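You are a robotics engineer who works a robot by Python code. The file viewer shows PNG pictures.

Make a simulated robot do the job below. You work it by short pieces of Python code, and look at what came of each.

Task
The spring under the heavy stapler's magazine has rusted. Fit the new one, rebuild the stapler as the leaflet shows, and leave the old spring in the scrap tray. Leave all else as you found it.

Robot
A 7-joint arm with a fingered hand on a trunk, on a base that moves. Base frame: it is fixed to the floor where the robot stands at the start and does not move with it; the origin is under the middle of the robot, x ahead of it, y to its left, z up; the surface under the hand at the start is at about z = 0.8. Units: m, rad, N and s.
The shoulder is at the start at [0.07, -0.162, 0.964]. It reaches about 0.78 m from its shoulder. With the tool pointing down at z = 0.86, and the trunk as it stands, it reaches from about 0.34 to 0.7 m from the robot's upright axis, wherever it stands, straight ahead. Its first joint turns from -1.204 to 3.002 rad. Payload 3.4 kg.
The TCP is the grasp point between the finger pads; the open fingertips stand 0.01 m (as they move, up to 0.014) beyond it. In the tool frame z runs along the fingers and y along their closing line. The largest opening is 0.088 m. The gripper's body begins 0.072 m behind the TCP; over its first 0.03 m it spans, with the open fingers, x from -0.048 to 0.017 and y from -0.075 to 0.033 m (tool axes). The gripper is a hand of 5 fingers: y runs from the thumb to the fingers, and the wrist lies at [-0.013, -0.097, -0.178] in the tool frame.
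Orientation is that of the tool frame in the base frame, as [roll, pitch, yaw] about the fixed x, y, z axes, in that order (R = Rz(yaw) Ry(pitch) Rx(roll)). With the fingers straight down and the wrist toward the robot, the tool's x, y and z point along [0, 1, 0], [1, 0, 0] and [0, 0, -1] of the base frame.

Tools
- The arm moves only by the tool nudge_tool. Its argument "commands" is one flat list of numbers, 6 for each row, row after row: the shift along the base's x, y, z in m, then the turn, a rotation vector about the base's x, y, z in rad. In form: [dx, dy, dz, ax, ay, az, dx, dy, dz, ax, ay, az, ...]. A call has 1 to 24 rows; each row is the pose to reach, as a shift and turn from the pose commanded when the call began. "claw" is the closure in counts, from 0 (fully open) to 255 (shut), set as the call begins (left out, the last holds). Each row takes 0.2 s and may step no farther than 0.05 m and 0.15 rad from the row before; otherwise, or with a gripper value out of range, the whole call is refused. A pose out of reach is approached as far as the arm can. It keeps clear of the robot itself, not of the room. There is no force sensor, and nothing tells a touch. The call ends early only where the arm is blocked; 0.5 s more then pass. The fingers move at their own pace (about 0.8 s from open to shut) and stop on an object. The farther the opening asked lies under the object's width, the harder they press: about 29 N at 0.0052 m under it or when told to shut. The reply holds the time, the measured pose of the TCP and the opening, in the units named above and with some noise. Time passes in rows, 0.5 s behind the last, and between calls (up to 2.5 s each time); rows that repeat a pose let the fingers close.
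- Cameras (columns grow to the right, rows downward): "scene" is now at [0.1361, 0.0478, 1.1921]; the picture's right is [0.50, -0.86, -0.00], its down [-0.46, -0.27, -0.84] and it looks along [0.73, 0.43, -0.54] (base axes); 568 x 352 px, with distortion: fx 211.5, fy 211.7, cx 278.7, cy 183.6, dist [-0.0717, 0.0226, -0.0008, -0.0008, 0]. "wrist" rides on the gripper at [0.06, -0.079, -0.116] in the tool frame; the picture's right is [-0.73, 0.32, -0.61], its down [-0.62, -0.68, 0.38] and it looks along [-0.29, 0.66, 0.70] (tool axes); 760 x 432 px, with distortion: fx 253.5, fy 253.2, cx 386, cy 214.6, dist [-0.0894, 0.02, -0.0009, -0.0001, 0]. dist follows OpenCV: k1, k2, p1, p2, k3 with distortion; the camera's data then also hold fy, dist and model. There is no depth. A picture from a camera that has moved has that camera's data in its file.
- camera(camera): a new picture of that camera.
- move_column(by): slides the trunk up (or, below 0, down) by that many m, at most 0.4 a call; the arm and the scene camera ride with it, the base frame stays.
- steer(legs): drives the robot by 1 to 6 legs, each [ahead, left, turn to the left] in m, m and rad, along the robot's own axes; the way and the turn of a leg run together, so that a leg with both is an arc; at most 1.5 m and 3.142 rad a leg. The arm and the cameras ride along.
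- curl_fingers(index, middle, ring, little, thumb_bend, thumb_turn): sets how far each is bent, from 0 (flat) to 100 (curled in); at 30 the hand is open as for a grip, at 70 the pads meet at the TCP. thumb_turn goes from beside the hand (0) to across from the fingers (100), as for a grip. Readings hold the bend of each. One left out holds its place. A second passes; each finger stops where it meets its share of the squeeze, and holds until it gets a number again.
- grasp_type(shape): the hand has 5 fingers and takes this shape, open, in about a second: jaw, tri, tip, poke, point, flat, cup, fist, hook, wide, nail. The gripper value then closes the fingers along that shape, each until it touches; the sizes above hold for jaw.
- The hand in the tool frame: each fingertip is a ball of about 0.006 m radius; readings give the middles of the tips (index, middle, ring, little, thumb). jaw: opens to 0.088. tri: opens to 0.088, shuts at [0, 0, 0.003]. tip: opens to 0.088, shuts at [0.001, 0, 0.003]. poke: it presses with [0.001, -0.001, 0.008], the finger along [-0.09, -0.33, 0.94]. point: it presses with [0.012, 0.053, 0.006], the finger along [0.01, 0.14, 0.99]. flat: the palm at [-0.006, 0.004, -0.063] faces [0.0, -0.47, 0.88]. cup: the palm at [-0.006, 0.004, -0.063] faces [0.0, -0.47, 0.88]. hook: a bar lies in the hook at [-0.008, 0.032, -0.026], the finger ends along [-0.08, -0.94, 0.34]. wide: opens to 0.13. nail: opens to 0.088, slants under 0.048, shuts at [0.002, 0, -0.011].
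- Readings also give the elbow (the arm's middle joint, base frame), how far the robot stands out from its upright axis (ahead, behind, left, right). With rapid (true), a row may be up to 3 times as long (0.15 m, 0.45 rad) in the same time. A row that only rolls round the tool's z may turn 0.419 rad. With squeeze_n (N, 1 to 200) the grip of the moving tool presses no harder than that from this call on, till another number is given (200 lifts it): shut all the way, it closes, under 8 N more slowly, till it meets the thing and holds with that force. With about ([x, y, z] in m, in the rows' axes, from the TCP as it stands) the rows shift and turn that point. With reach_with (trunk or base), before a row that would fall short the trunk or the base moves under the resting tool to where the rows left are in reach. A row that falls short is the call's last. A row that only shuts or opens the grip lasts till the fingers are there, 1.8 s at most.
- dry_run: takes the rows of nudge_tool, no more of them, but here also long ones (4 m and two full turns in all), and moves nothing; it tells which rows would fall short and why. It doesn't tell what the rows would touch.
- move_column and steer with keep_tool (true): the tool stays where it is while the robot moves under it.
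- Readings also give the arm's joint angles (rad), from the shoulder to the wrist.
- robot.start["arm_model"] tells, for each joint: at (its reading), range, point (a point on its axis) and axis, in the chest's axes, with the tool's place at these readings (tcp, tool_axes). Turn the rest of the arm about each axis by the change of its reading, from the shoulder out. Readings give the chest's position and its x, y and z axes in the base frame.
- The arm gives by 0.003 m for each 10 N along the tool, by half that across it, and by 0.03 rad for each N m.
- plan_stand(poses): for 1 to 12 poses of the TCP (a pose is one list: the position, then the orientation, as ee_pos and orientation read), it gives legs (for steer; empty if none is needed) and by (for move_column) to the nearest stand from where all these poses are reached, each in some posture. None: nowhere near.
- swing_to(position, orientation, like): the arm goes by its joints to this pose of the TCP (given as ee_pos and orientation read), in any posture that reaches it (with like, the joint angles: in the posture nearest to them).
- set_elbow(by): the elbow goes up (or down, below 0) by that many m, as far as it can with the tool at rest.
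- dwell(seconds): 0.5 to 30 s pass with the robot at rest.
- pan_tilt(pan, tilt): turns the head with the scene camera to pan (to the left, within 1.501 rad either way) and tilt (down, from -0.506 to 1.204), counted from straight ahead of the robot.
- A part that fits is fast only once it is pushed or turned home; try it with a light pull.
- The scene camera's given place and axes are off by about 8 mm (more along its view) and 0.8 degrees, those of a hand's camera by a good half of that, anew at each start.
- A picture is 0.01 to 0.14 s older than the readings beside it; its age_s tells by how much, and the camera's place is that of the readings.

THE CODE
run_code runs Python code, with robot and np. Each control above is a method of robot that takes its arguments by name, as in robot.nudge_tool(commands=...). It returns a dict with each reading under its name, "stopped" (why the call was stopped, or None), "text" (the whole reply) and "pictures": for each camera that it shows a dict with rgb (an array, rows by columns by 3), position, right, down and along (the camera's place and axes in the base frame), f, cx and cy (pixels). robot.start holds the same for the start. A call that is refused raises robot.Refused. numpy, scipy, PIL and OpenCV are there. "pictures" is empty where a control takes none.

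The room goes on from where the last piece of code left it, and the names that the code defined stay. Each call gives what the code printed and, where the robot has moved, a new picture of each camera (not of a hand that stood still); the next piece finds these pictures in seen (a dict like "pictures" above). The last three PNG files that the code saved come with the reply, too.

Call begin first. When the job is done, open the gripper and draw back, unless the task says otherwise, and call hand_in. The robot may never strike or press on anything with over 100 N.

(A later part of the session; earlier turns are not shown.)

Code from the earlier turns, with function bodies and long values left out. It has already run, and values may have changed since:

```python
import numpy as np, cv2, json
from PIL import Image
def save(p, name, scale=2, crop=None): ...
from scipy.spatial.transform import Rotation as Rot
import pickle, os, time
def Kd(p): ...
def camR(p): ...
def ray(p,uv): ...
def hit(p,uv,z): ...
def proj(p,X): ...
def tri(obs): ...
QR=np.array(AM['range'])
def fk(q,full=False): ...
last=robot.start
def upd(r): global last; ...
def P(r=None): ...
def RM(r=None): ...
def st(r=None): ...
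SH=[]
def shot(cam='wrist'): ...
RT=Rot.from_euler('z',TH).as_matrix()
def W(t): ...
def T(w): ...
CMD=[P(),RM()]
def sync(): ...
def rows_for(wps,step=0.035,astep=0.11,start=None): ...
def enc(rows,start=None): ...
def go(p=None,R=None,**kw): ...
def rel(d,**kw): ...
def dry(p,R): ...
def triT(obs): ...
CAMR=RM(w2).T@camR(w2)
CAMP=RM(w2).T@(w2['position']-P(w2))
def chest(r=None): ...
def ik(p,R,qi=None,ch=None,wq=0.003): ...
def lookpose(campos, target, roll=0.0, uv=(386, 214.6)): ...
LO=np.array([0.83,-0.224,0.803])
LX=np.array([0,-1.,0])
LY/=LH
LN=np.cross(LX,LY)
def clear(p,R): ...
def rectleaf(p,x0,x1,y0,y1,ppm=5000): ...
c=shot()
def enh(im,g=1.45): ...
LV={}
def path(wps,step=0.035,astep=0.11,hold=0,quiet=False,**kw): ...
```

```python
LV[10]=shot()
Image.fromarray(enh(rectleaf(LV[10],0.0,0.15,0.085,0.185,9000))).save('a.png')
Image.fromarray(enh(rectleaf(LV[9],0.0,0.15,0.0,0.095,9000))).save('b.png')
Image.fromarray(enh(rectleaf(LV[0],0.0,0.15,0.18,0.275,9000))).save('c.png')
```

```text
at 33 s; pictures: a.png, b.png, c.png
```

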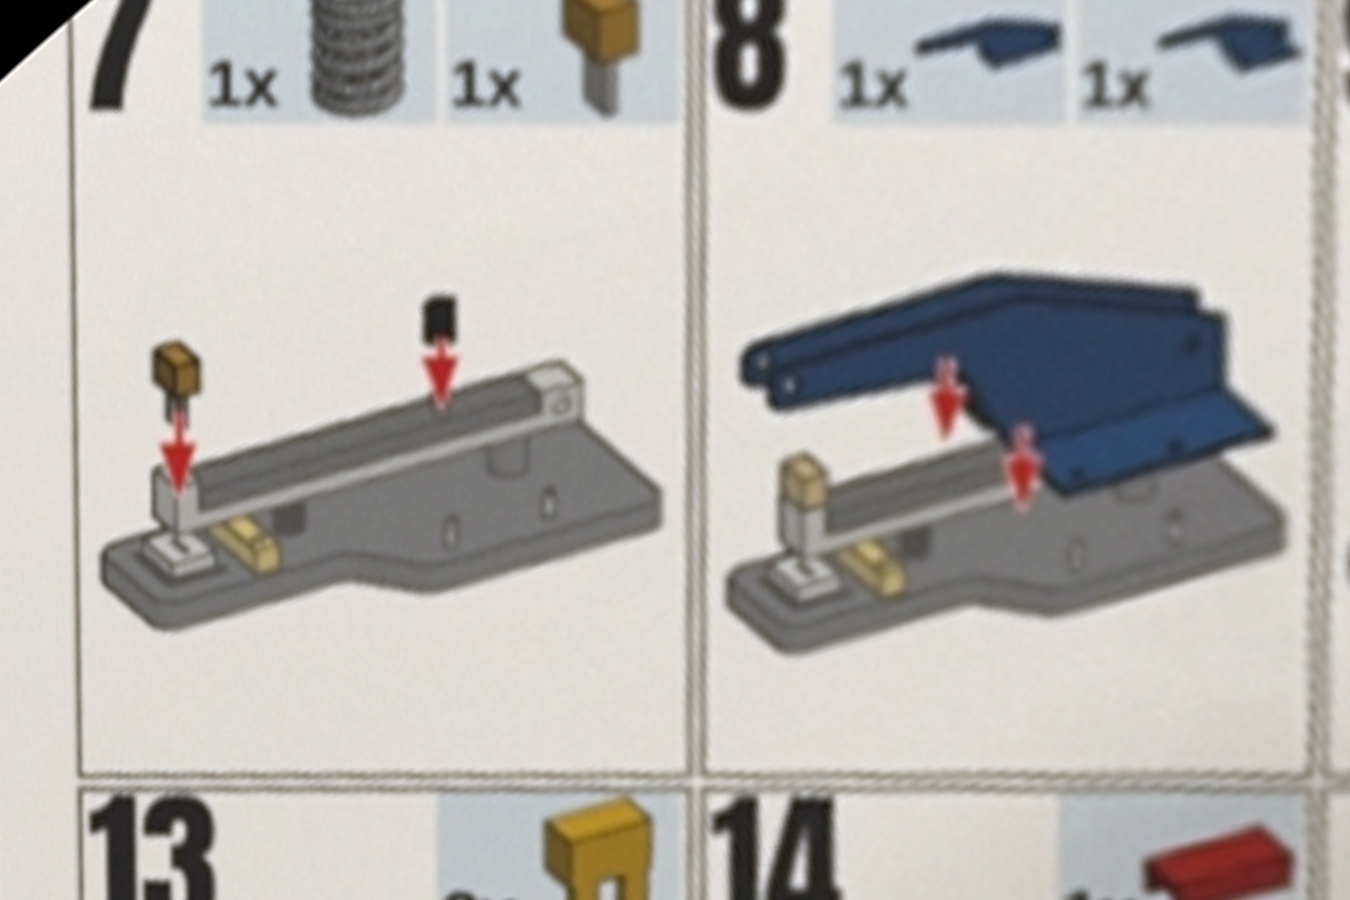

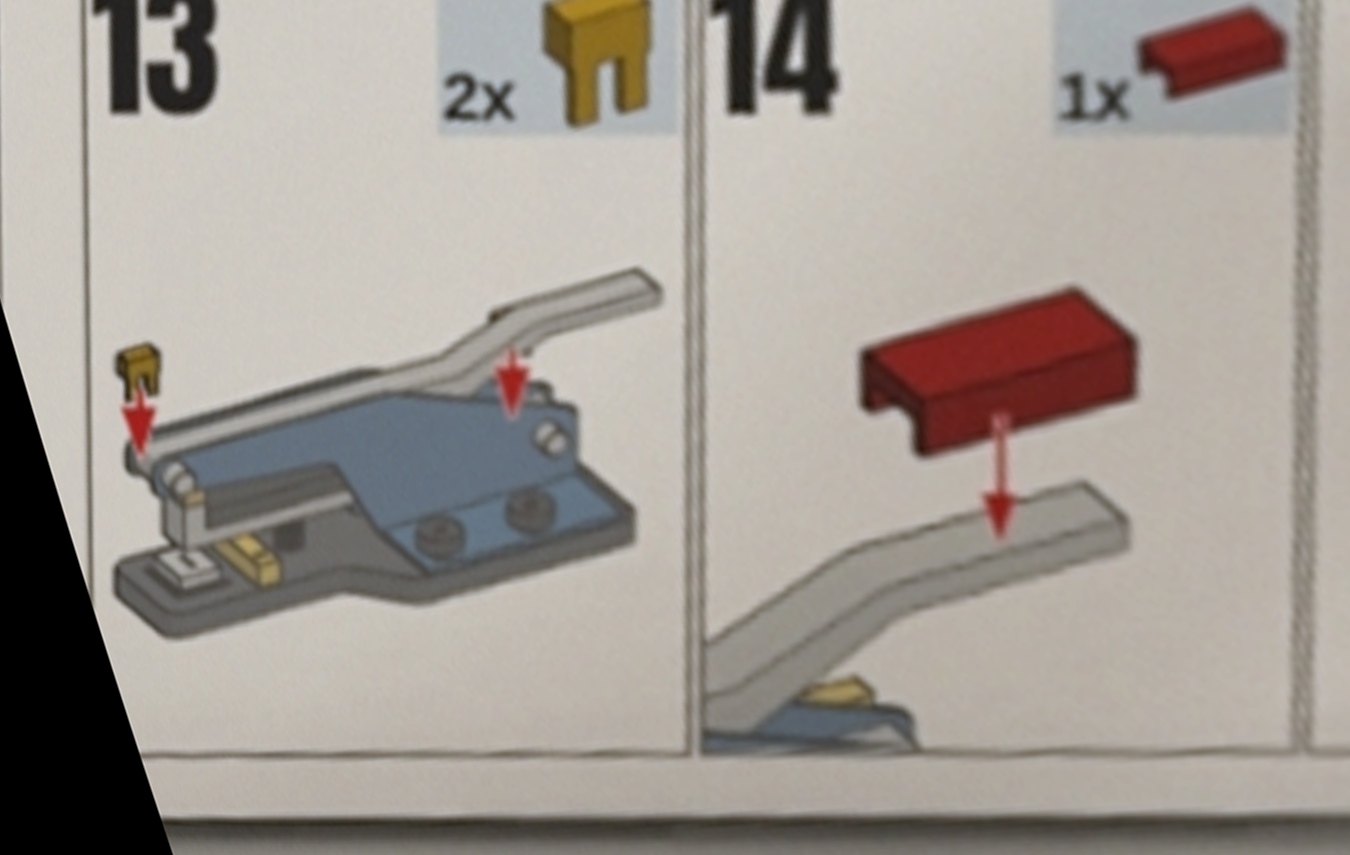

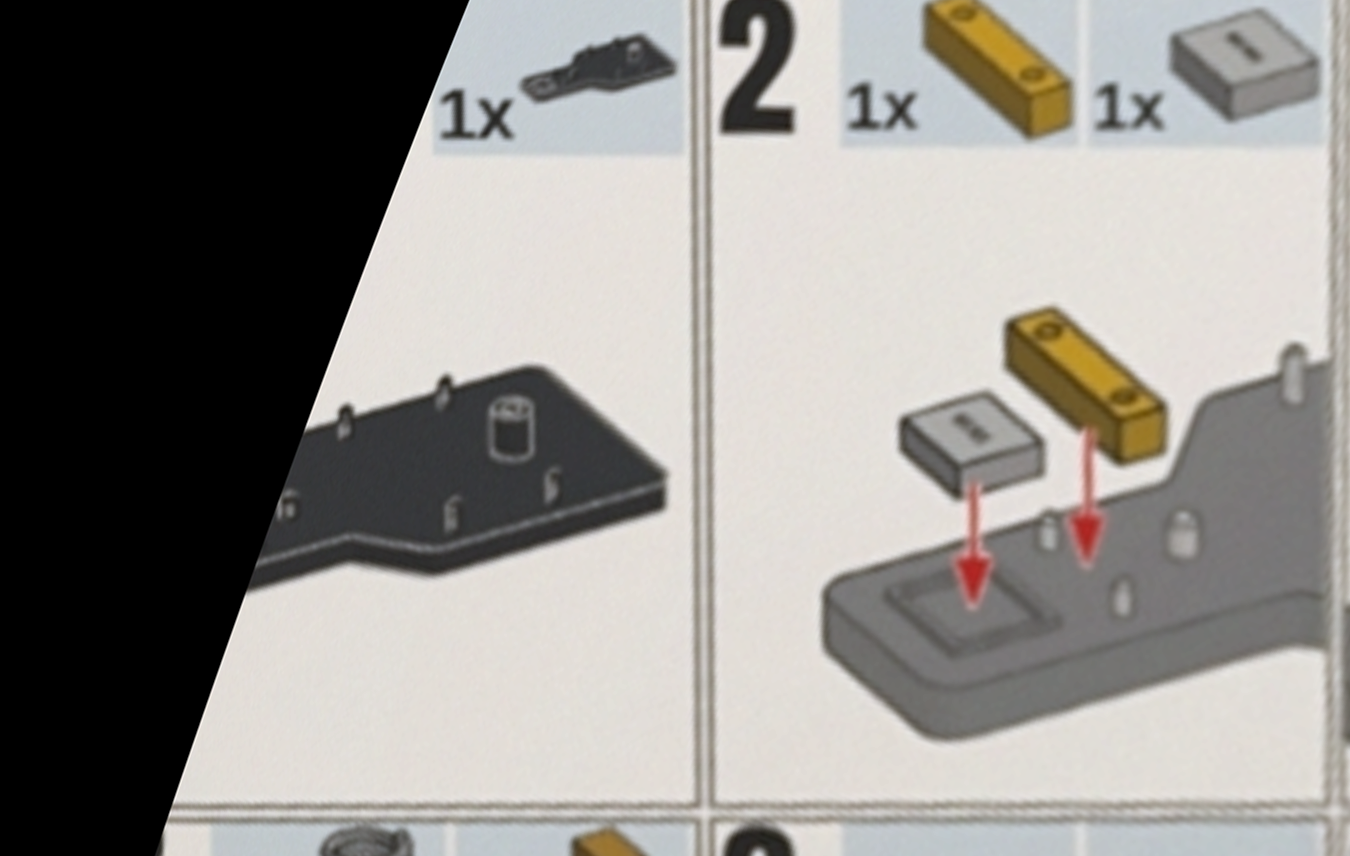

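```python
def Rdown(yaw=0.0,tilt=0.0,side=0.0):
    # T frame. yaw 0: tool y (thumb->fingers) along +u. tilt>0: fingers point forward along tool y; side>0: rotate about tool y
    R0=np.array([[0,1,0],[1,0,0],[0,0,-1.]]).T
    return Rot.from_euler('z',yaw).as_matrix()@R0@Rot.from_euler('x',-tilt).as_matrix()@Rot.from_euler('y',side).as_matrix()
print(Rdown(0,0.3))
go([0.72,-0.42,0.98])
go([0.62,-0.50,1.10],Rdown(0,0.3))
r=upd(robot.steer(legs=[[0.0,0.55,0]])); sync(); st(); print(T(P()))
a=shot('scene'); save(a,'a.png',2.5)
```

```text
[[ 0.      0.9553  0.2955]
 [ 1.      0.      0.    ]
 [ 0.      0.2955 -0.9553]]
at T [ 0.7207 -0.4211  0.9802] err mm(T) [ 0.7 -1.1  0.2] ang [ 0.005 -0.003 -0.   ] w 0.0807 q [1.564, 0.293, -1.957, 1.599, 0.344, -1.412, 2.213]
at T [ 0.6178 -0.4996  1.1014] err mm(T) [-2.2  0.4  1.4] ang [ 0.011 -0.005 -0.003] w 0.0807 q [2.159, 0.703, -2.105, 2.136, 0.86, -1.131, 1.686]
t 40.7 pos [0.566, 0.2545, 1.1015] ori [2.836, -0.005, 1.886] w 0.0807 q [2.159, 0.7, -2.105, 2.135, 0.864, -1.136, 1.684] base [0.0251, 0.1797, 0.319] chest z 1.1906 stopped None
[0.6175 0.0618 1.1015]
at 41 s; pictures: scene, wrist, a.png
```

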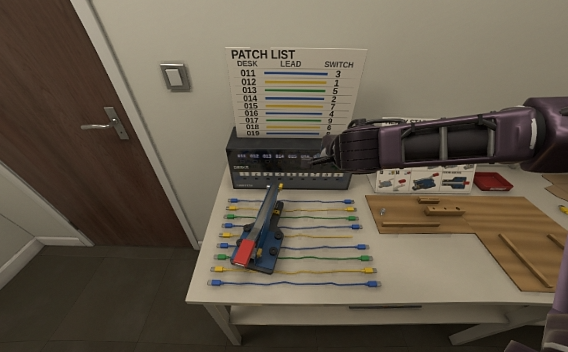

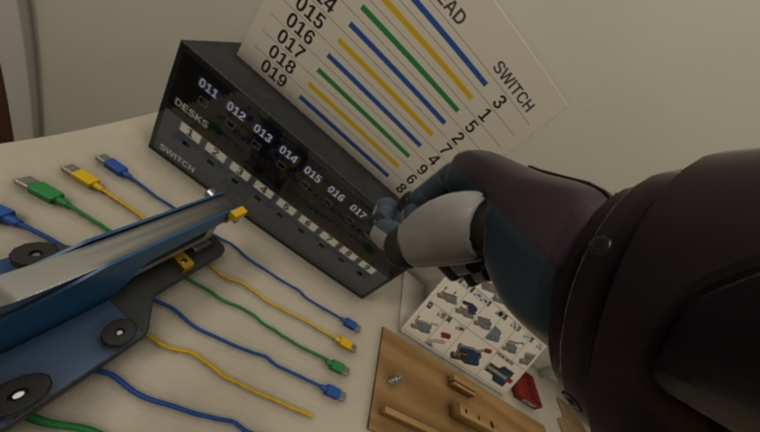

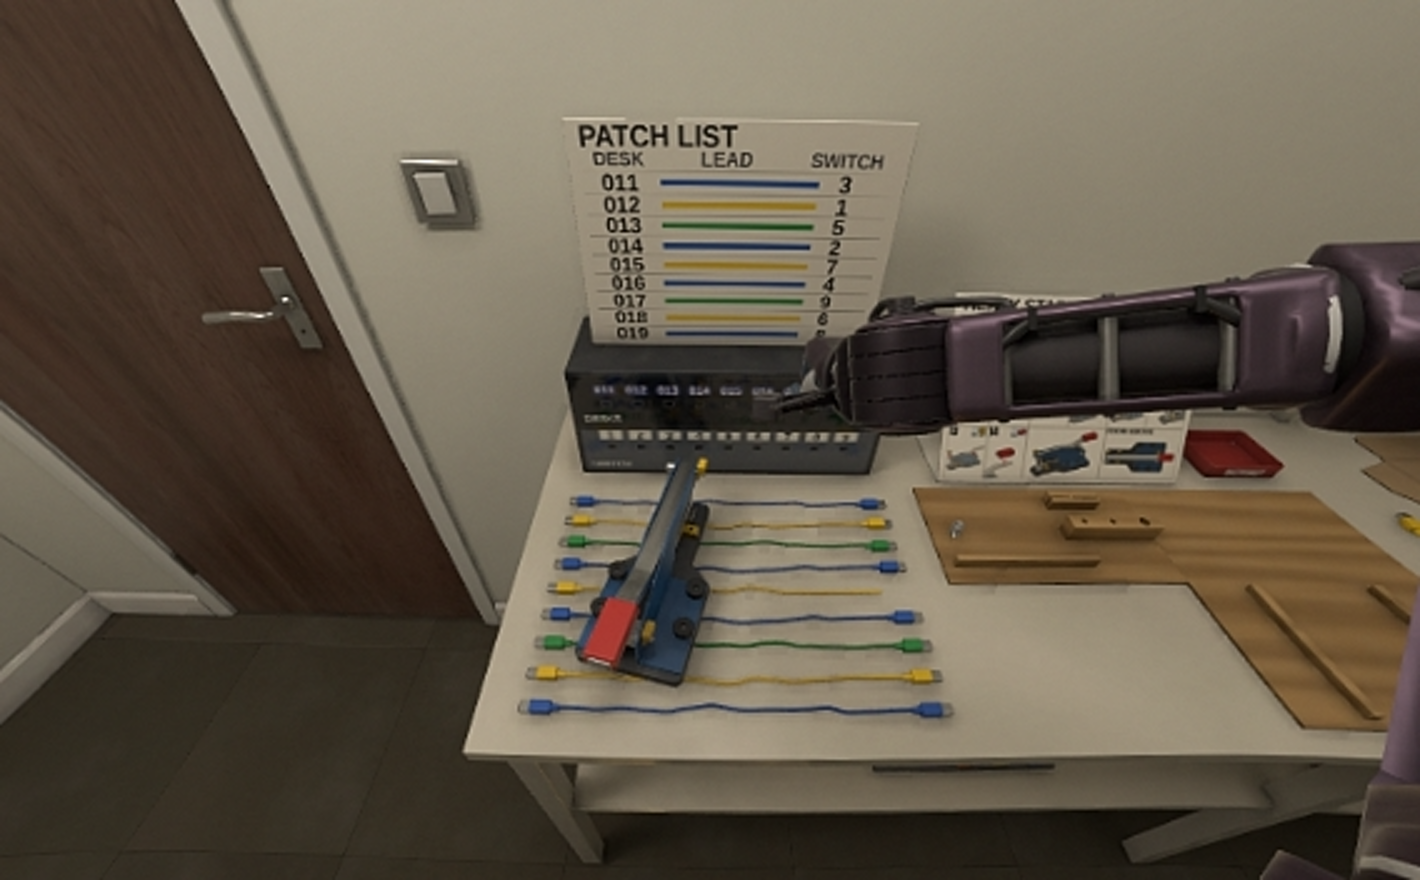

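```python
w3=shot()
print('front clip',triT([(w3,(238,214)),(a,(281,186)),(SH[2],(198,180))]))
print('rear clip',triT([(a,(259.5,252.5)),(SH[2],(158,245)),(SH[0],(144,250))]))
print('grip',triT([(a,(244,253)),(SH[2],(132,243)),(SH[0],(118,252))]))
print('nut',triT([(w3,(119,333)),(a,(278,235)),(SH[2],(189,229))]))
print('nut',triT([(w3,(18,395)),(a,(273,251)),(SH[2],(179,244))]))
print([ (s['id'],s['cam']) for s in SH])
def views(lst,ctr):
    out=[]
    for (cp_,ro,uv) in lst:
        p_,R_=lookpose(np.array(cp_,float),ctr,ro,uv=uv)
        q,ep,ea=ik(W(p_),RT@R_); print(cp_,ro,'tcp',p_,q.round(2),round(ep,4),round(ea,3)); out.append((p_,R_))
    return out
```

```text
front clip (array([0.7683, 0.1631, 0.8852]), [array([4.2, 7.8]), array([-2.4, -0.8]), array([-0.8, -0.8])])
rear clip (array([0.5273, 0.2171, 0.8514]), [array([ 0.1, -0.5]), array([0.2, 0.6]), array([-0.4,  0.1])])
grip (array([0.4971, 0.2509, 0.9077]), [array([ 0.4, -1.5]), array([-0.1,  1.1]), array([-0.4,  0.4])])
nut (array([0.6114, 0.1711, 0.8107]), [array([10.2,  3.8]), array([-1.8, -0.2]), array([-1.5,  0.3])])
nut (array([0.5525, 0.1851, 0.8146]), [array([21.8,  0.6]), array([-1.6, -0.5]), array([-2.3,  0.8])])
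[(0, 'scene'), (1, 'wrist'), (2, 'scene'), (3, 'wrist'), (4, 'wrist'), (5, 'wrist'), (6, 'wrist'), (7, 'wrist'), (8, 'wrist'), (9, 'wrist'), (10, 'wrist'), (11, 'wrist'), (12, 'wrist'), (13, 'wrist'), (14, 'wrist'), (15, 'wrist'), (16, 'scene'), (17, 'wrist')]
at 41 s; pictures: none, as the robot has not moved
```

```python
OBS={'table':([0.41,-1.6,0.76],[1.1,0.42,0.803]),'panel':([0.84,-0.10,0.8],[1.1,0.37,1.35]),'leaf':([0.83,-0.65,0.8],[1.1,-0.22,1.07]),
     'stapler':([0.45,0.13,0.8],[0.79,0.33,0.93])}
def sdbox(X,lo,hi):
    lo=np.array(lo);hi=np.array(hi); d=np.maximum(lo-X,X-hi)
    return np.linalg.norm(np.maximum(d,0),axis=-1)+np.minimum(d.max(-1),0)
def spheres(p,R,q=None,shape='fist'):
    # T frame
    S=[([0.06,-0.079,-0.116],0.03),([-0.013,-0.097,-0.178],0.055),([-0.013,-0.06,-0.125],0.045),([-0.014,-0.02,-0.075],0.04),([-0.014,0.01,-0.045],0.036)]
    if shape=='fist': S+=[([0.015,-0.02,-0.03],0.02)]
    else: S+=[([0,-0.05,-0.005],0.012),([0,-0.045,-0.04],0.018),([0.005,0.05,-0.005],0.012),([-0.03,0.05,-0.008],0.015),([-0.012,0.045,-0.035],0.03)]
    X=np.array([p+R@np.array(c) for c,_ in S]); rr=[r for _,r in S]
    if q is not None:
        cp,cR=chest(); _,_,pts,_=fk(q,True); el=T(cp+cR@pts[3]); wr=X[1]
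        X=np.vstack([X]+[wr+(el-wr)*t for t in (0.25,0.5,0.75,1)]); rr+=[0.05,0.05,0.055,0.065]
    return X,np.array(rr)
def clearance(p,R,q=None,shape='fist',skip=()):
    X,rr=spheres(p,R,q,shape)
    return min(((sdbox(X,*bx)-rr).min(),k) for k,bx in OBS.items() if k not in skip)
def findview(campos,target,uvs=((200,200),(150,260),(250,130)),shape='fist',minc=0.025,verbose=True,rolls=None):
    best=None;qc=np.array(last['joint angles'])
    for uv in uvs:
        for ro in (np.arange(-3.1,3.1,0.3) if rolls is None else rolls):
            p_,R_=lookpose(np.array(campos,float),target,ro,uv=uv)
            if clearance(p_,R_,None,shape)[0]<minc: continue
            q,ep,ea=ik(W(p_),RT@R_)
            if ep>0.001 or ea>0.003: continue
            c_=clearance(p_,R_,q,shape)
            if c_[0]<minc: continue
            m=min((q-QR[:,0]).min(),(QR[:,1]-q).min())
            cost=np.linalg.norm(q-qc)+ (0.3-min(m,0.3))*4
            if best is None or cost<best[0]: best=(cost,p_,R_,q,ro,uv,c_)
    if verbose: print(campos, None if best is None else (best[1],best[3].round(2),round(best[4],2),best[5],best[6]))
    return best
def safe(p_,R_,shape='fist',minc=0.012):
    rows=rows_for([(W(p_),RT@R_)]); q=np.array(last['joint angles']); cm=(9,'')
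    for p,R in rows:
        q,ep,ea=ik(p,R,q); cm=min(cm,clearance(T(p),RT.T@R,q,shape))
    return cm
def view(campos,target,shape='fist',**kw):
    b_=findview(campos,target,shape=shape,**kw)
    if b_ is None: return None
    cm=safe(b_[1],b_[2],shape)
    if cm[0]<0.012: print('unsafe path',cm); return None
    d=robot.dry_run(commands=enc([(W(b_[1]),RT@b_[2])]))
    if 'every row is in reach' not in d['text']: print(d['text']); return None
    go(b_[1],b_[2],hold=1); s=shot(); print('shot',s['id']); return s
ctr=np.array([0.63,0.215,0.85])
V=[]
for cp_ in [(0.60,0.06,1.06),(0.55,0.20,1.12),(0.62,0.02,0.95)]:
    s=view(cp_,ctr)
    if s: V.append(s)
for s,n in zip(V,'abc'): save(enh(s['rgb'],1.3),n+'.png',2.5,crop=(0,0,520,432))
```

```text
(0.6, 0.06, 1.06) (array([0.6068, 0.0469, 0.9076]), array([ 1.67,  0.76, -2.07,  1.74,  1.31, -0.81,  1.88]), np.float64(1.4), (150, 260), (np.float64(0.06166222476985721), 'stapler'))
at T [0.6055 0.0465 0.907 ] err mm(T) [-1.3 -0.4 -0.6] ang [0.003 0.001 0.002] w 0.0807 q [1.662, 0.764, -2.053, 1.749, 1.297, -0.822, 1.876]
shot 18
(0.55, 0.2, 1.12) (array([0.6532, 0.1355, 1.027 ]), array([ 1.99,  0.34, -2.14,  1.77,  1.01, -1.05,  1.47]), np.float64(-0.7), (150, 260), (np.float64(0.10089013513326174), 'stapler'))
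at T [0.6524 0.1377 1.0286] err mm(T) [-0.8  2.2  1.6] ang [ 0.    -0.001  0.003] w 0.0807 q [1.995, 0.335, -2.135, 1.775, 1.021, -1.061, 1.457]
shot 19
(0.62, 0.02, 0.95) (array([0.7086, 0.0925, 0.8482]), array([ 1.32,  0.42, -2.29,  0.79,  0.79,  0.66,  1.77]), np.float64(0.5), (150, 260), (np.float64(0.031020631040867976), 'table'))
unsafe path (np.float64(0.011523584212559852), 'stapler')
at 46 s; pictures: scene, wrist, a.png, b.png
```

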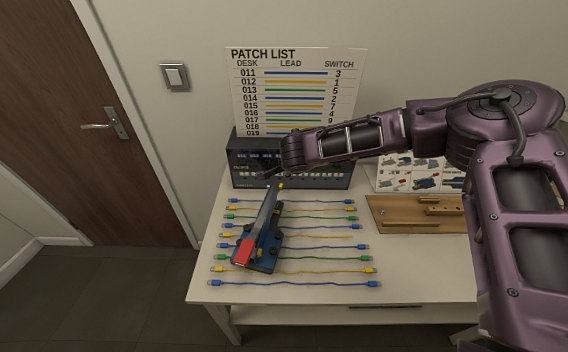

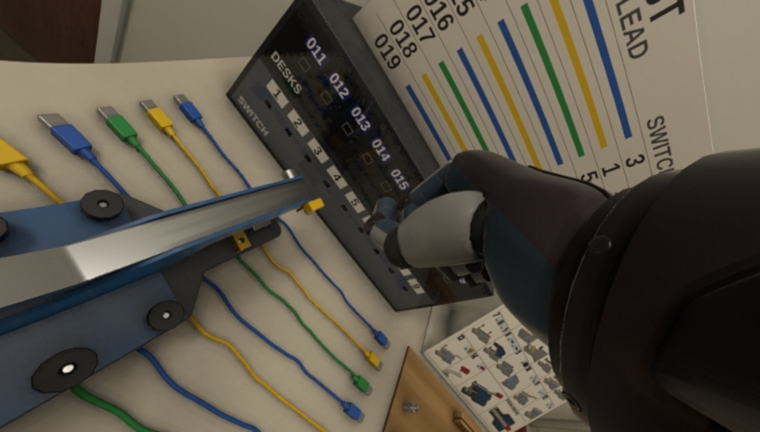

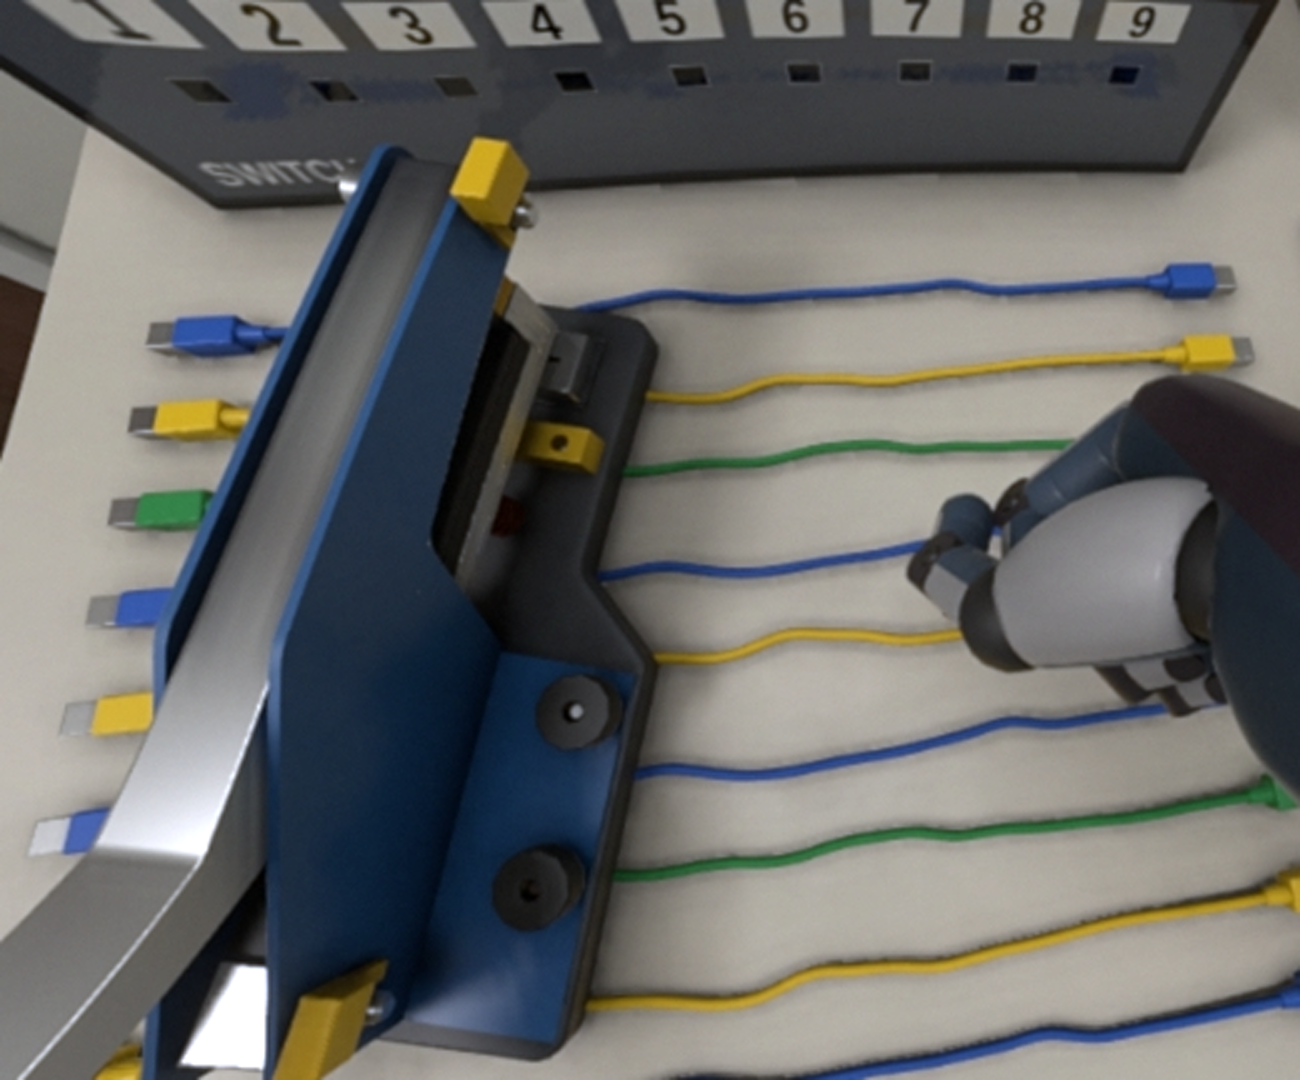

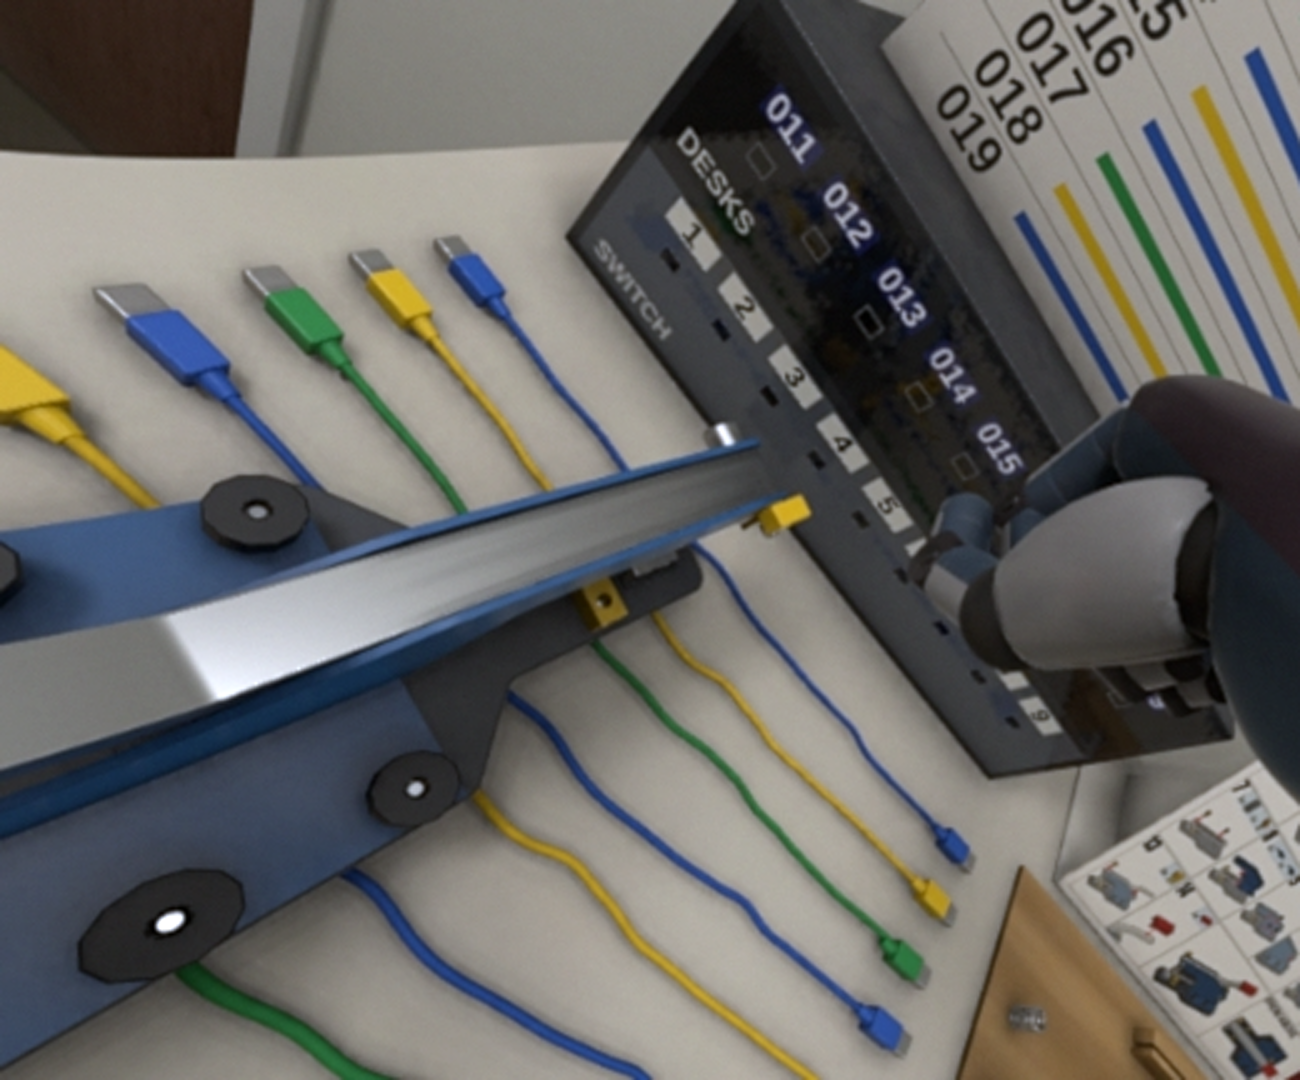

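```python
for i in range(3):
    r=robot.camera(camera='wrist'); p=r['pictures']['wrist']; print(p['position'],p['along'],p['age_s'],r['text'][:200])
for i in range(3):
    r=upd(robot.dwell(seconds=0.5)); print(r['ee_pos'],r['orientation'],r['joint angles'],r['chest position'])
V2=[]
for cp_,tg in [((0.48,0.10,1.10),ctr),((0.46,0.28,1.12),ctr),((0.62,0.34,1.14),ctr),((0.70,0.16,1.14),ctr)]:
    s=view(cp_,tg,uvs=((200,200),(170,260),(250,150)))
    if s: V2.append(s)
for s,n in zip(V2[-3:],'abc'): save(enh(s['rgb'],1.3),n+'.png',2.5,crop=(0,0,520,432))
```

```text
[0.4591 0.3655 1.1214] [ 0.8398 -0.0243 -0.5424] 0.036 taken
[0.4591 0.3655 1.1214] [ 0.8398 -0.0243 -0.5424] 0.036 taken
[0.4591 0.3655 1.1214] [ 0.8398 -0.0243 -0.5424] 0.036 taken
[0.5749, 0.3376, 1.0286] [3.016, 0.192, 2.039] [1.995, 0.337, -2.135, 1.775, 1.021, -1.061, 1.457] [0.0266, 0.1796, 1.1901]
[0.5749, 0.3376, 1.0286] [3.016, 0.192, 2.039] [1.995, 0.337, -2.135, 1.775, 1.021, -1.061, 1.457] [0.0266, 0.1796, 1.1901]
[0.5749, 0.3376, 1.0286] [3.016, 0.192, 2.039] [1.995, 0.337, -2.135, 1.775, 1.021, -1.061, 1.457] [0.0266, 0.1796, 1.1901]
(0.48, 0.1, 1.1) (array([0.5714, 0.0645, 0.9823]), array([ 1.98,  0.73, -2.21,  2.11,  0.96, -0.86,  1.38]), np.float64(-0.4), (250, 150), (np.float64(0.07992486774335668), 'stapler'))
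at T [0.5705 0.0651 0.9833] err mm(T) [-0.8  0.6  1. ] ang [-0.002 -0.003  0.002] w 0.0807 q [1.953, 0.749, -2.171, 2.115, 0.948, -0.894, 1.368]
shot 20
(0.46, 0.28, 1.12) (array([0.6029, 0.2511, 1.0732]), array([ 2.13, -0.01, -2.09,  1.82,  0.99, -1.16,  1.07]), np.float64(-1.9), (170, 260), (np.float64(0.13528461076287793), 'stapler'))
at T [0.6021 0.2508 1.0727] err mm(T) [-0.8 -0.3 -0.5] ang [0.001 0.005 0.004] w 0.0807 q [2.119, -0.003, -2.077, 1.827, 0.991, -1.166, 1.061]
shot 21
(0.62, 0.34, 1.14) None
(0.7, 0.16, 1.14) (array([0.6797, 0.0877, 1.0065]), array([ 1.81,  0.18, -2.1 ,  0.89,  1.88, -1.38,  1.08]), np.float64(2.3), (170, 260), (np.float64(0.09316159635996787), 'stapler'))
at T [0.6804 0.0876 1.0072] err mm(T) [ 0.6 -0.1  0.7] ang [0.005 0.001 0.004] w 0.0807 q [1.81, 0.175, -2.086, 0.883, 1.878, -1.395, 1.079]
shot 22
at 55 s; pictures: scene, wrist, a.png, b.png, c.png
```

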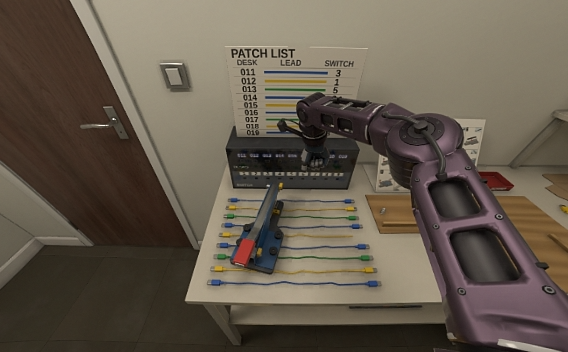

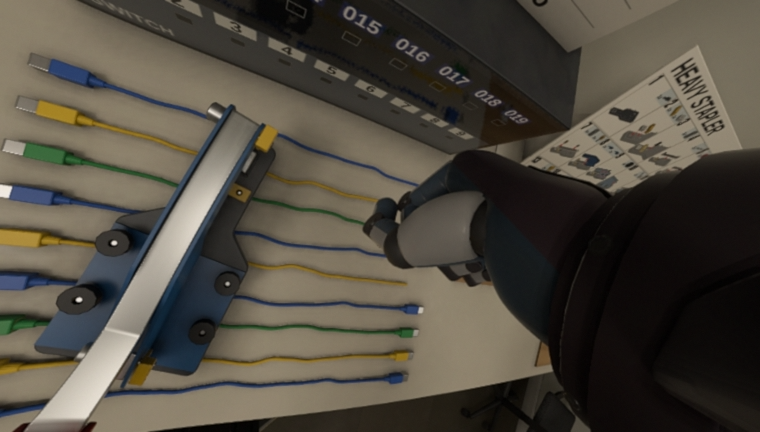

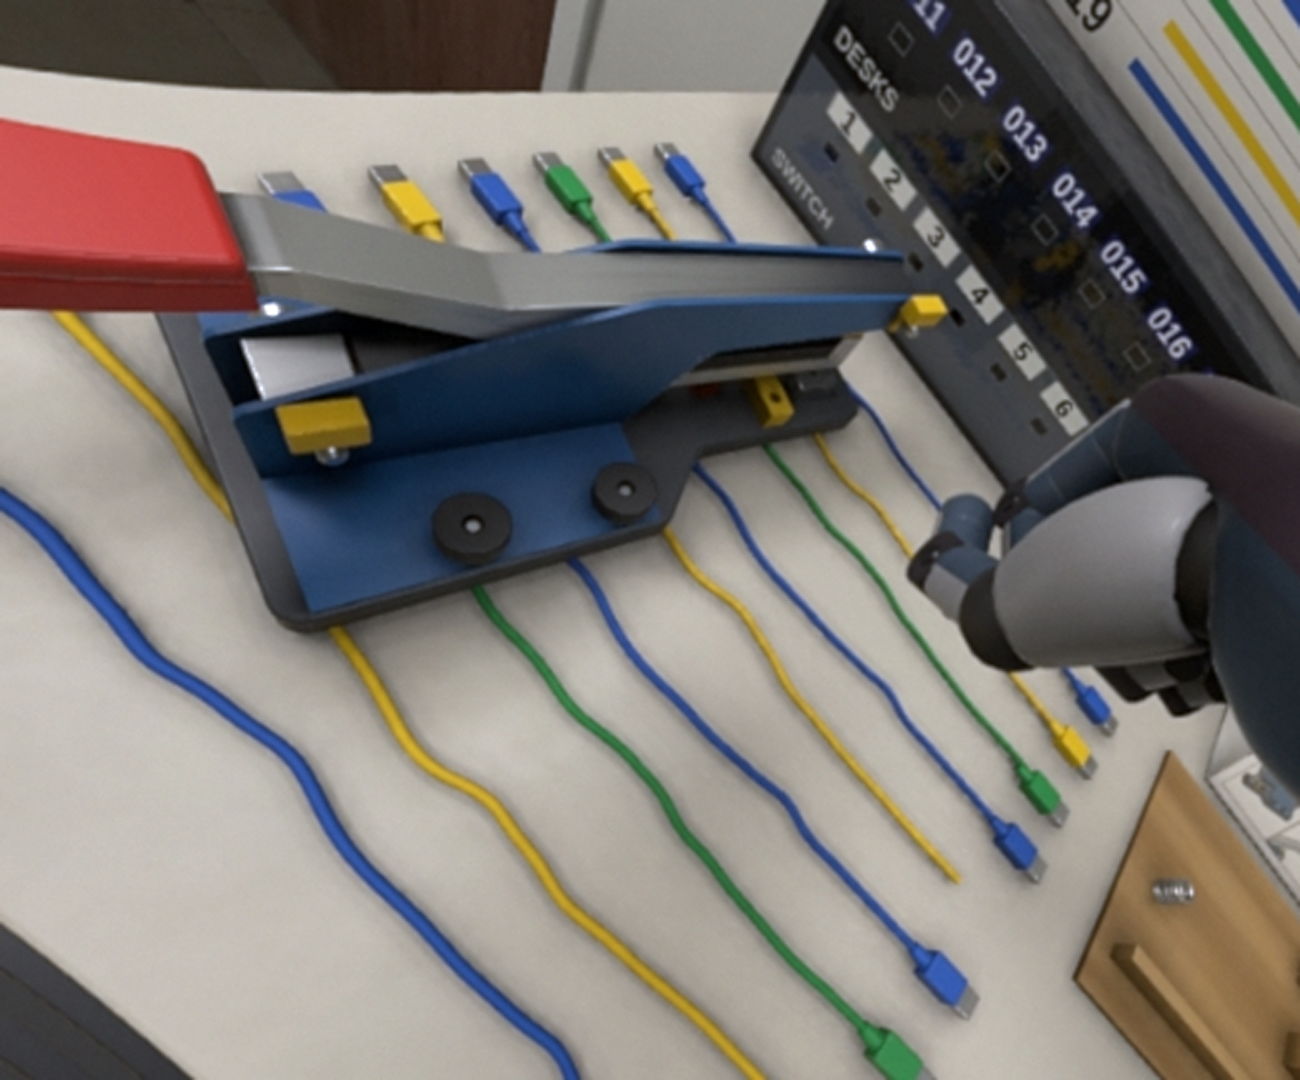

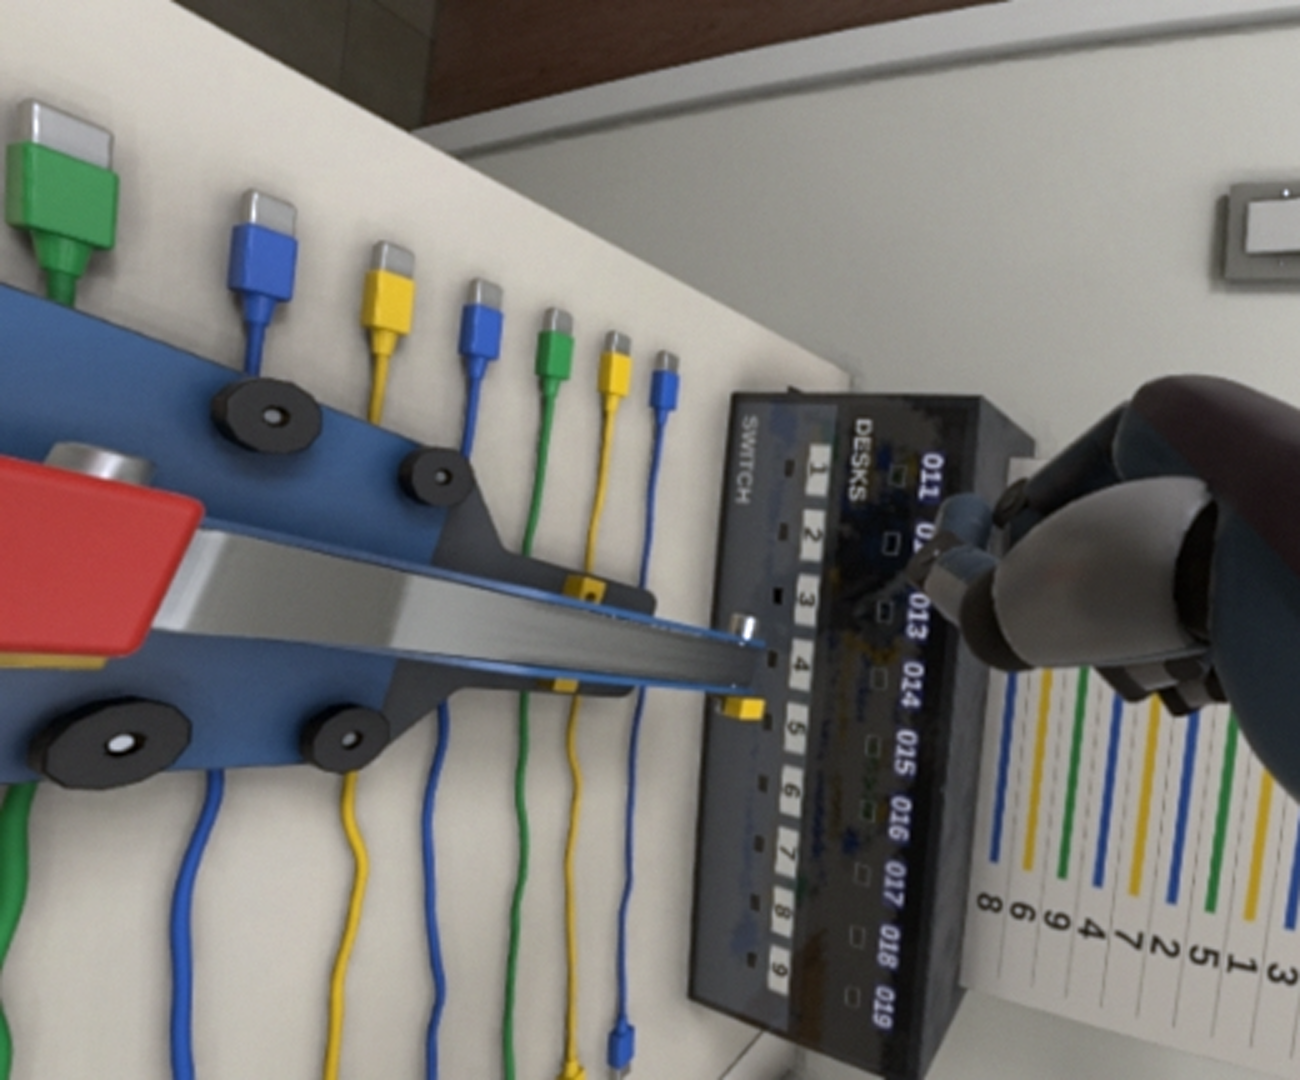

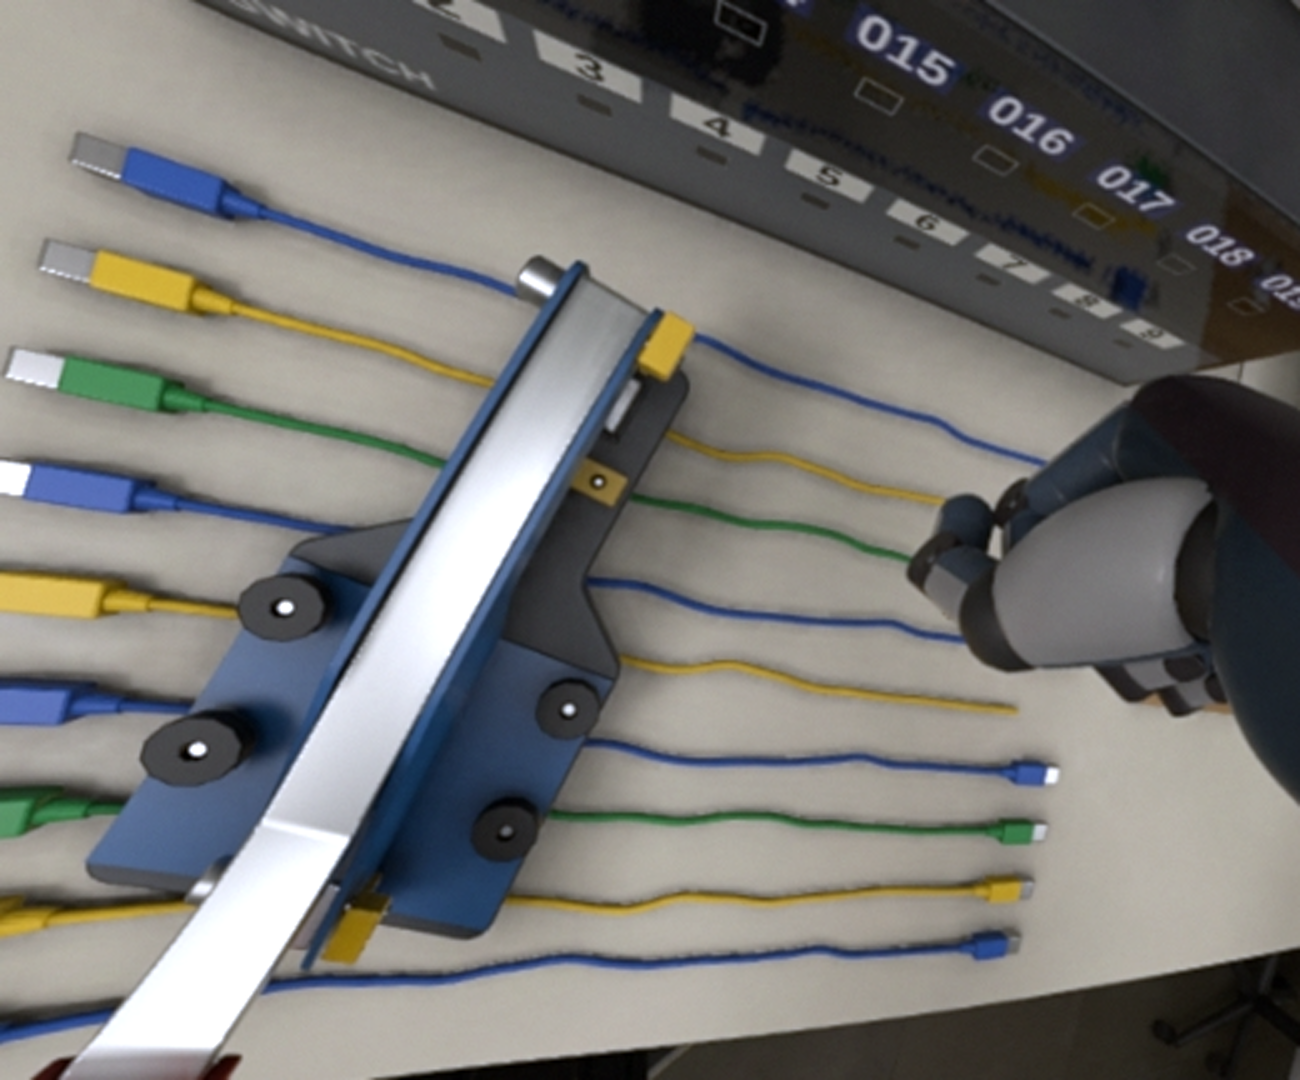

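```python
def px(x,y,s=2.5,o=(0,0)): return ((x+0.5)/s-0.5+o[0],(y+0.5)/s-0.5+o[1])
F={'nFL':{19:(258,511),21:(442,477),22:(285,607)},
   'nFR':{18:(575,711),19:(415,788),20:(626,490),21:(349,739),22:(568,709)},
   'nRR':{18:(531,890),19:(170,921),20:(473,525),21:(121,743),22:(506,831)},
   'nRL':{21:(273,415),22:(198,749)},
   'guide':{18:(559,442),19:(603,601),20:(774,397),22:(598,481)},
   'kinkR':{19:(215,700),20:(500,310),22:(352,833),18:(200,858)},
   'kinkL':{19:(165,616),22:(267,823),18:(98,846)},
   'cutlead':{20:(958,879),22:(1018,709)},
   'fclip':{19:(787,510),20:(925,304),21:(746,706),22:(668,342),18:(483,168)},
   }
for k,o in F.items(): print(k,triT([(SH[i],px(*uv)) for i,uv in o.items()]))
for s in SH[3:]:
    if s['cam']=='wrist':
        Rr=Rot.from_euler('xyz',s['orientation']).as_matrix()
        print(s['id'],(Rr.T@(s['position']-s['ee_pos']))*1000, Rot.from_matrix(Rr.T@camR(s)@CAMR.T).as_rotvec()*1000)
```

```text
nFL (array([0.6321, 0.283 , 0.8251]), [array([-0.7,  2.4]), array([-0.2,  1.6]), array([-4.3, -1.9])])
nFR (array([0.6046, 0.1774, 0.8266]), [array([-1.7,  0.6]), array([-0.9,  0.6]), array([1.4, 3.3]), array([1.9, 0.8]), array([-3. , -0.8])])
nRR (array([0.5474, 0.1921, 0.827 ]), [array([-1., -0.]), array([-1.7,  0.6]), array([1.7, 3.8]), array([3. , 0.9]), array([-3.8,  0.2])])
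nRL (array([0.574 , 0.2977, 0.8228]), [array([-2.2,  2.5]), array([-3.7, -1.1])])
guide (array([0.7055, 0.186 , 0.8265]), [array([-2.5,  1.1]), array([0.3, 0.9]), array([2.3, 2.6]), array([-3.2, -1.3])])
kinkR (array([0.5784, 0.2283, 0.8973]), [array([-2.6,  2. ]), array([5.3, 4.2]), array([-6.9,  1.5]), array([-1.4,  0.5])])
kinkL (array([0.5843, 0.2468, 0.8995]), [array([2.4, 5. ]), array([-4.4, -1.4]), array([-2.1,  0.8])])
cutlead (array([ 0.6212, -0.0739,  0.7994]), [array([1.7, 0.9]), array([-1.6, -0.1])])
fclip (array([0.7574, 0.1716, 0.9044]), [array([-1.1,  1.3]), array([1.7, 3.5]), array([2.3, 1.4]), array([-5. , -4.1]), array([-2.8,  3.7])])
3 [  59.0806  -79.0729 -117.0975] [0. 0. 0.]
4 [  61.7263  -77.0592 -116.3746] [1.7747 1.8547 4.5701]
5 [  61.7311  -78.7254 -116.3155] [1.9081 4.0513 4.0209]
6 [  61.4119  -75.8782 -115.431 ] [1.809  2.6397 4.263 ]
7 [  59.7544  -77.3089 -115.134 ] [-0.3471  4.481   4.0862]
8 [  60.3352  -76.8    -116.8314] [2.3902 2.6692 4.3418]
9 [  62.0545  -77.8179 -115.1189] [0.6871 1.7531 3.2127]
10 [  60.8181  -77.7697 -114.9428] [-0.5703  0.7944  2.6727]
11 [  61.0569  -77.4581 -114.2541] [0.4103 2.2893 4.011 ]
12 [  58.5968  -78.9969 -115.3324] [0.1521 0.2504 5.069 ]
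13 [  61.1802  -77.6022 -116.344 ] [-0.4207  2.6226  2.99  ]
14 [  59.9408  -76.9522 -115.4064] [2.5754 2.2169 4.7105]
15 [  58.9238  -79.5527 -116.4622] [1.3925 2.5873 4.7691]
17 [  60.8558  -77.5268 -117.0442] [1.6978 4.0335 3.4644]
18 [  61.7199  -77.8948 -117.2287] [2.178  1.4254 3.8977]
19 [  57.7734  -76.9287 -116.4786] [1.6884 4.1051 1.8747]
20 [  59.5928  -78.7931 -114.5773] [-2.308   4.3327  5.3639]
21 [  58.8664  -77.8312 -117.2458] [0.8623 4.9864 6.058 ]
22 [  60.8512  -77.8048 -116.37  ] [0.0027 1.3919 5.2786]
at 55 s; pictures: none, as the robot has not moved
```

```python
print(os.cpu_count())
def shot(cam='wrist'):
    r=robot.camera(camera=cam); p=dict(r['pictures'][cam]); p['cam']=cam
    for k in ['ee_pos','orientation','robot x, y, heading','joint angles','chest position','chest axes','head pan, tilt','fingertips','time_s']: p[k]=last.get(k)
    p['cmd']=(CMD[0].copy(),CMD[1].copy())
    SH.append(p); p['id']=len(SH)-1
    return p
t0=time.time()
rng=np.random.default_rng(1)
CAL=[]
tgt=np.array([0.78,0.10,0.86])
n=0
for it in range(200):
    if len(CAL)>=24: break
    cur_c=T(CMD[0]+CMD[1]@CAMP)
    cp_=np.clip(cur_c+rng.normal(0,0.06,3),[0.48,-0.12,1.02],[0.72,0.26,1.2])
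    ro=rng.uniform(-1.6,1.9); uv=(rng.uniform(180,330),rng.uniform(130,280))
    p_,R_=lookpose(cp_,tgt,ro,uv=uv)
    if np.linalg.norm(Rot.from_matrix(RT@R_@CMD[1].T).as_rotvec())>1.1: continue
    q,ep,ea=ik(W(p_),RT@R_)
    if ep>0.001 or min((q-QR[:,0]).min(),(QR[:,1]-q).min())<0.1 or q[3]<0.5: continue
    if safe(p_,R_)[0]<0.035: continue
    d=robot.dry_run(commands=enc([(W(p_),RT@R_)]))
    if 'every row is in reach' not in d['text']: continue
    go(p_,R_,hold=1,quiet=True); CAL.append(shot()); print(CAL[-1]['id'],round(ro,2),T(P()-CMD[0])*1000,T(Rot.from_matrix(RM()@CMD[1].T).as_rotvec())*1000)
print(time.time()-t0)
```

```text
2
23 -1.5 [-0.5659 -0.133  -0.5899] [-0.6304  0.8697 -0.097 ]
24 -0.63 [-0.4439  1.1486 -0.5064] [ 3.2009 -3.4661  2.4219]
25 -1.38 [-0.8333 -0.0378 -0.3202] [-0.8273  2.2453  3.8717]
26 -0.74 [ 0.0476 -2.0355 -0.658 ] [-0.8873 -6.6619  3.3366]
27 -1.58 [ 0.3002 -0.1956 -1.8759] [-2.0212  4.3456 -4.5953]
28 -0.5 [-0.7935 -1.6917  0.4042] [-0.7001  1.1985 -0.2199]
29 0.11 [-1.3862 -0.9111 -0.922 ] [-0.3124  2.1418 -0.6747]
30 0.13 [-0.7611 -0.9295  0.2332] [-0.834   4.4407 -0.0639]
31 -0.3 [ 0.0557 -1.2327  0.9423] [-0.9913  0.2777 -0.957 ]
32 0.25 [ 1.866  -2.1261 -1.2009] [0.0038 1.7451 0.779 ]
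33 -0.63 [ 0.4624 -1.2652  0.1708] [1.5515 3.0938 0.1342]
34 -0.02 [-1.5962  0.4626 -0.1505] [-0.4192  2.1589  1.3813]
35 -0.69 [-0.2905  1.5548 -1.0205] [ 5.1277 -1.2029 -3.0949]
36 -1.53 [-0.0991  0.1796 -0.6793] [1.0055 1.123  0.3072]
37 -0.49 [-0.6897 -1.1983 -0.4809] [2.3528 3.1656 0.4781]
38 -1.31 [-1.36   -1.8039 -2.0294] [ 4.4899 -1.8309  2.7093]
39 -1.59 [-1.5012 -0.5286 -0.7211] [-0.3509 -2.3411 -1.1175]
40 -1.32 [-2.944  -0.9225  0.5147] [-0.6167  4.9841  1.8031]
41 -0.54 [-0.3823 -0.0447  0.0831] [ 1.635  -1.4072  6.1585]
42 -1.47 [-0.8451  1.1802 -0.2003] [-0.5436 -0.3264  2.7256]
43 -1.25 [-1.1065  0.6066 -1.1854] [1.4736 2.6593 0.4022]
44 -0.55 [-1.7911  0.0851 -1.9932] [ 2.9764  0.6007 -1.9407]
45 -1.47 [-0.6424 -1.1237 -0.8695] [ 3.8276  0.3486 -1.894 ]
46 -1.43 [1.5713 0.4328 2.3791] [ 2.2765  0.2533 -0.8722]
70.00975227355957
at 104 s; pictures: scene, wrist
```

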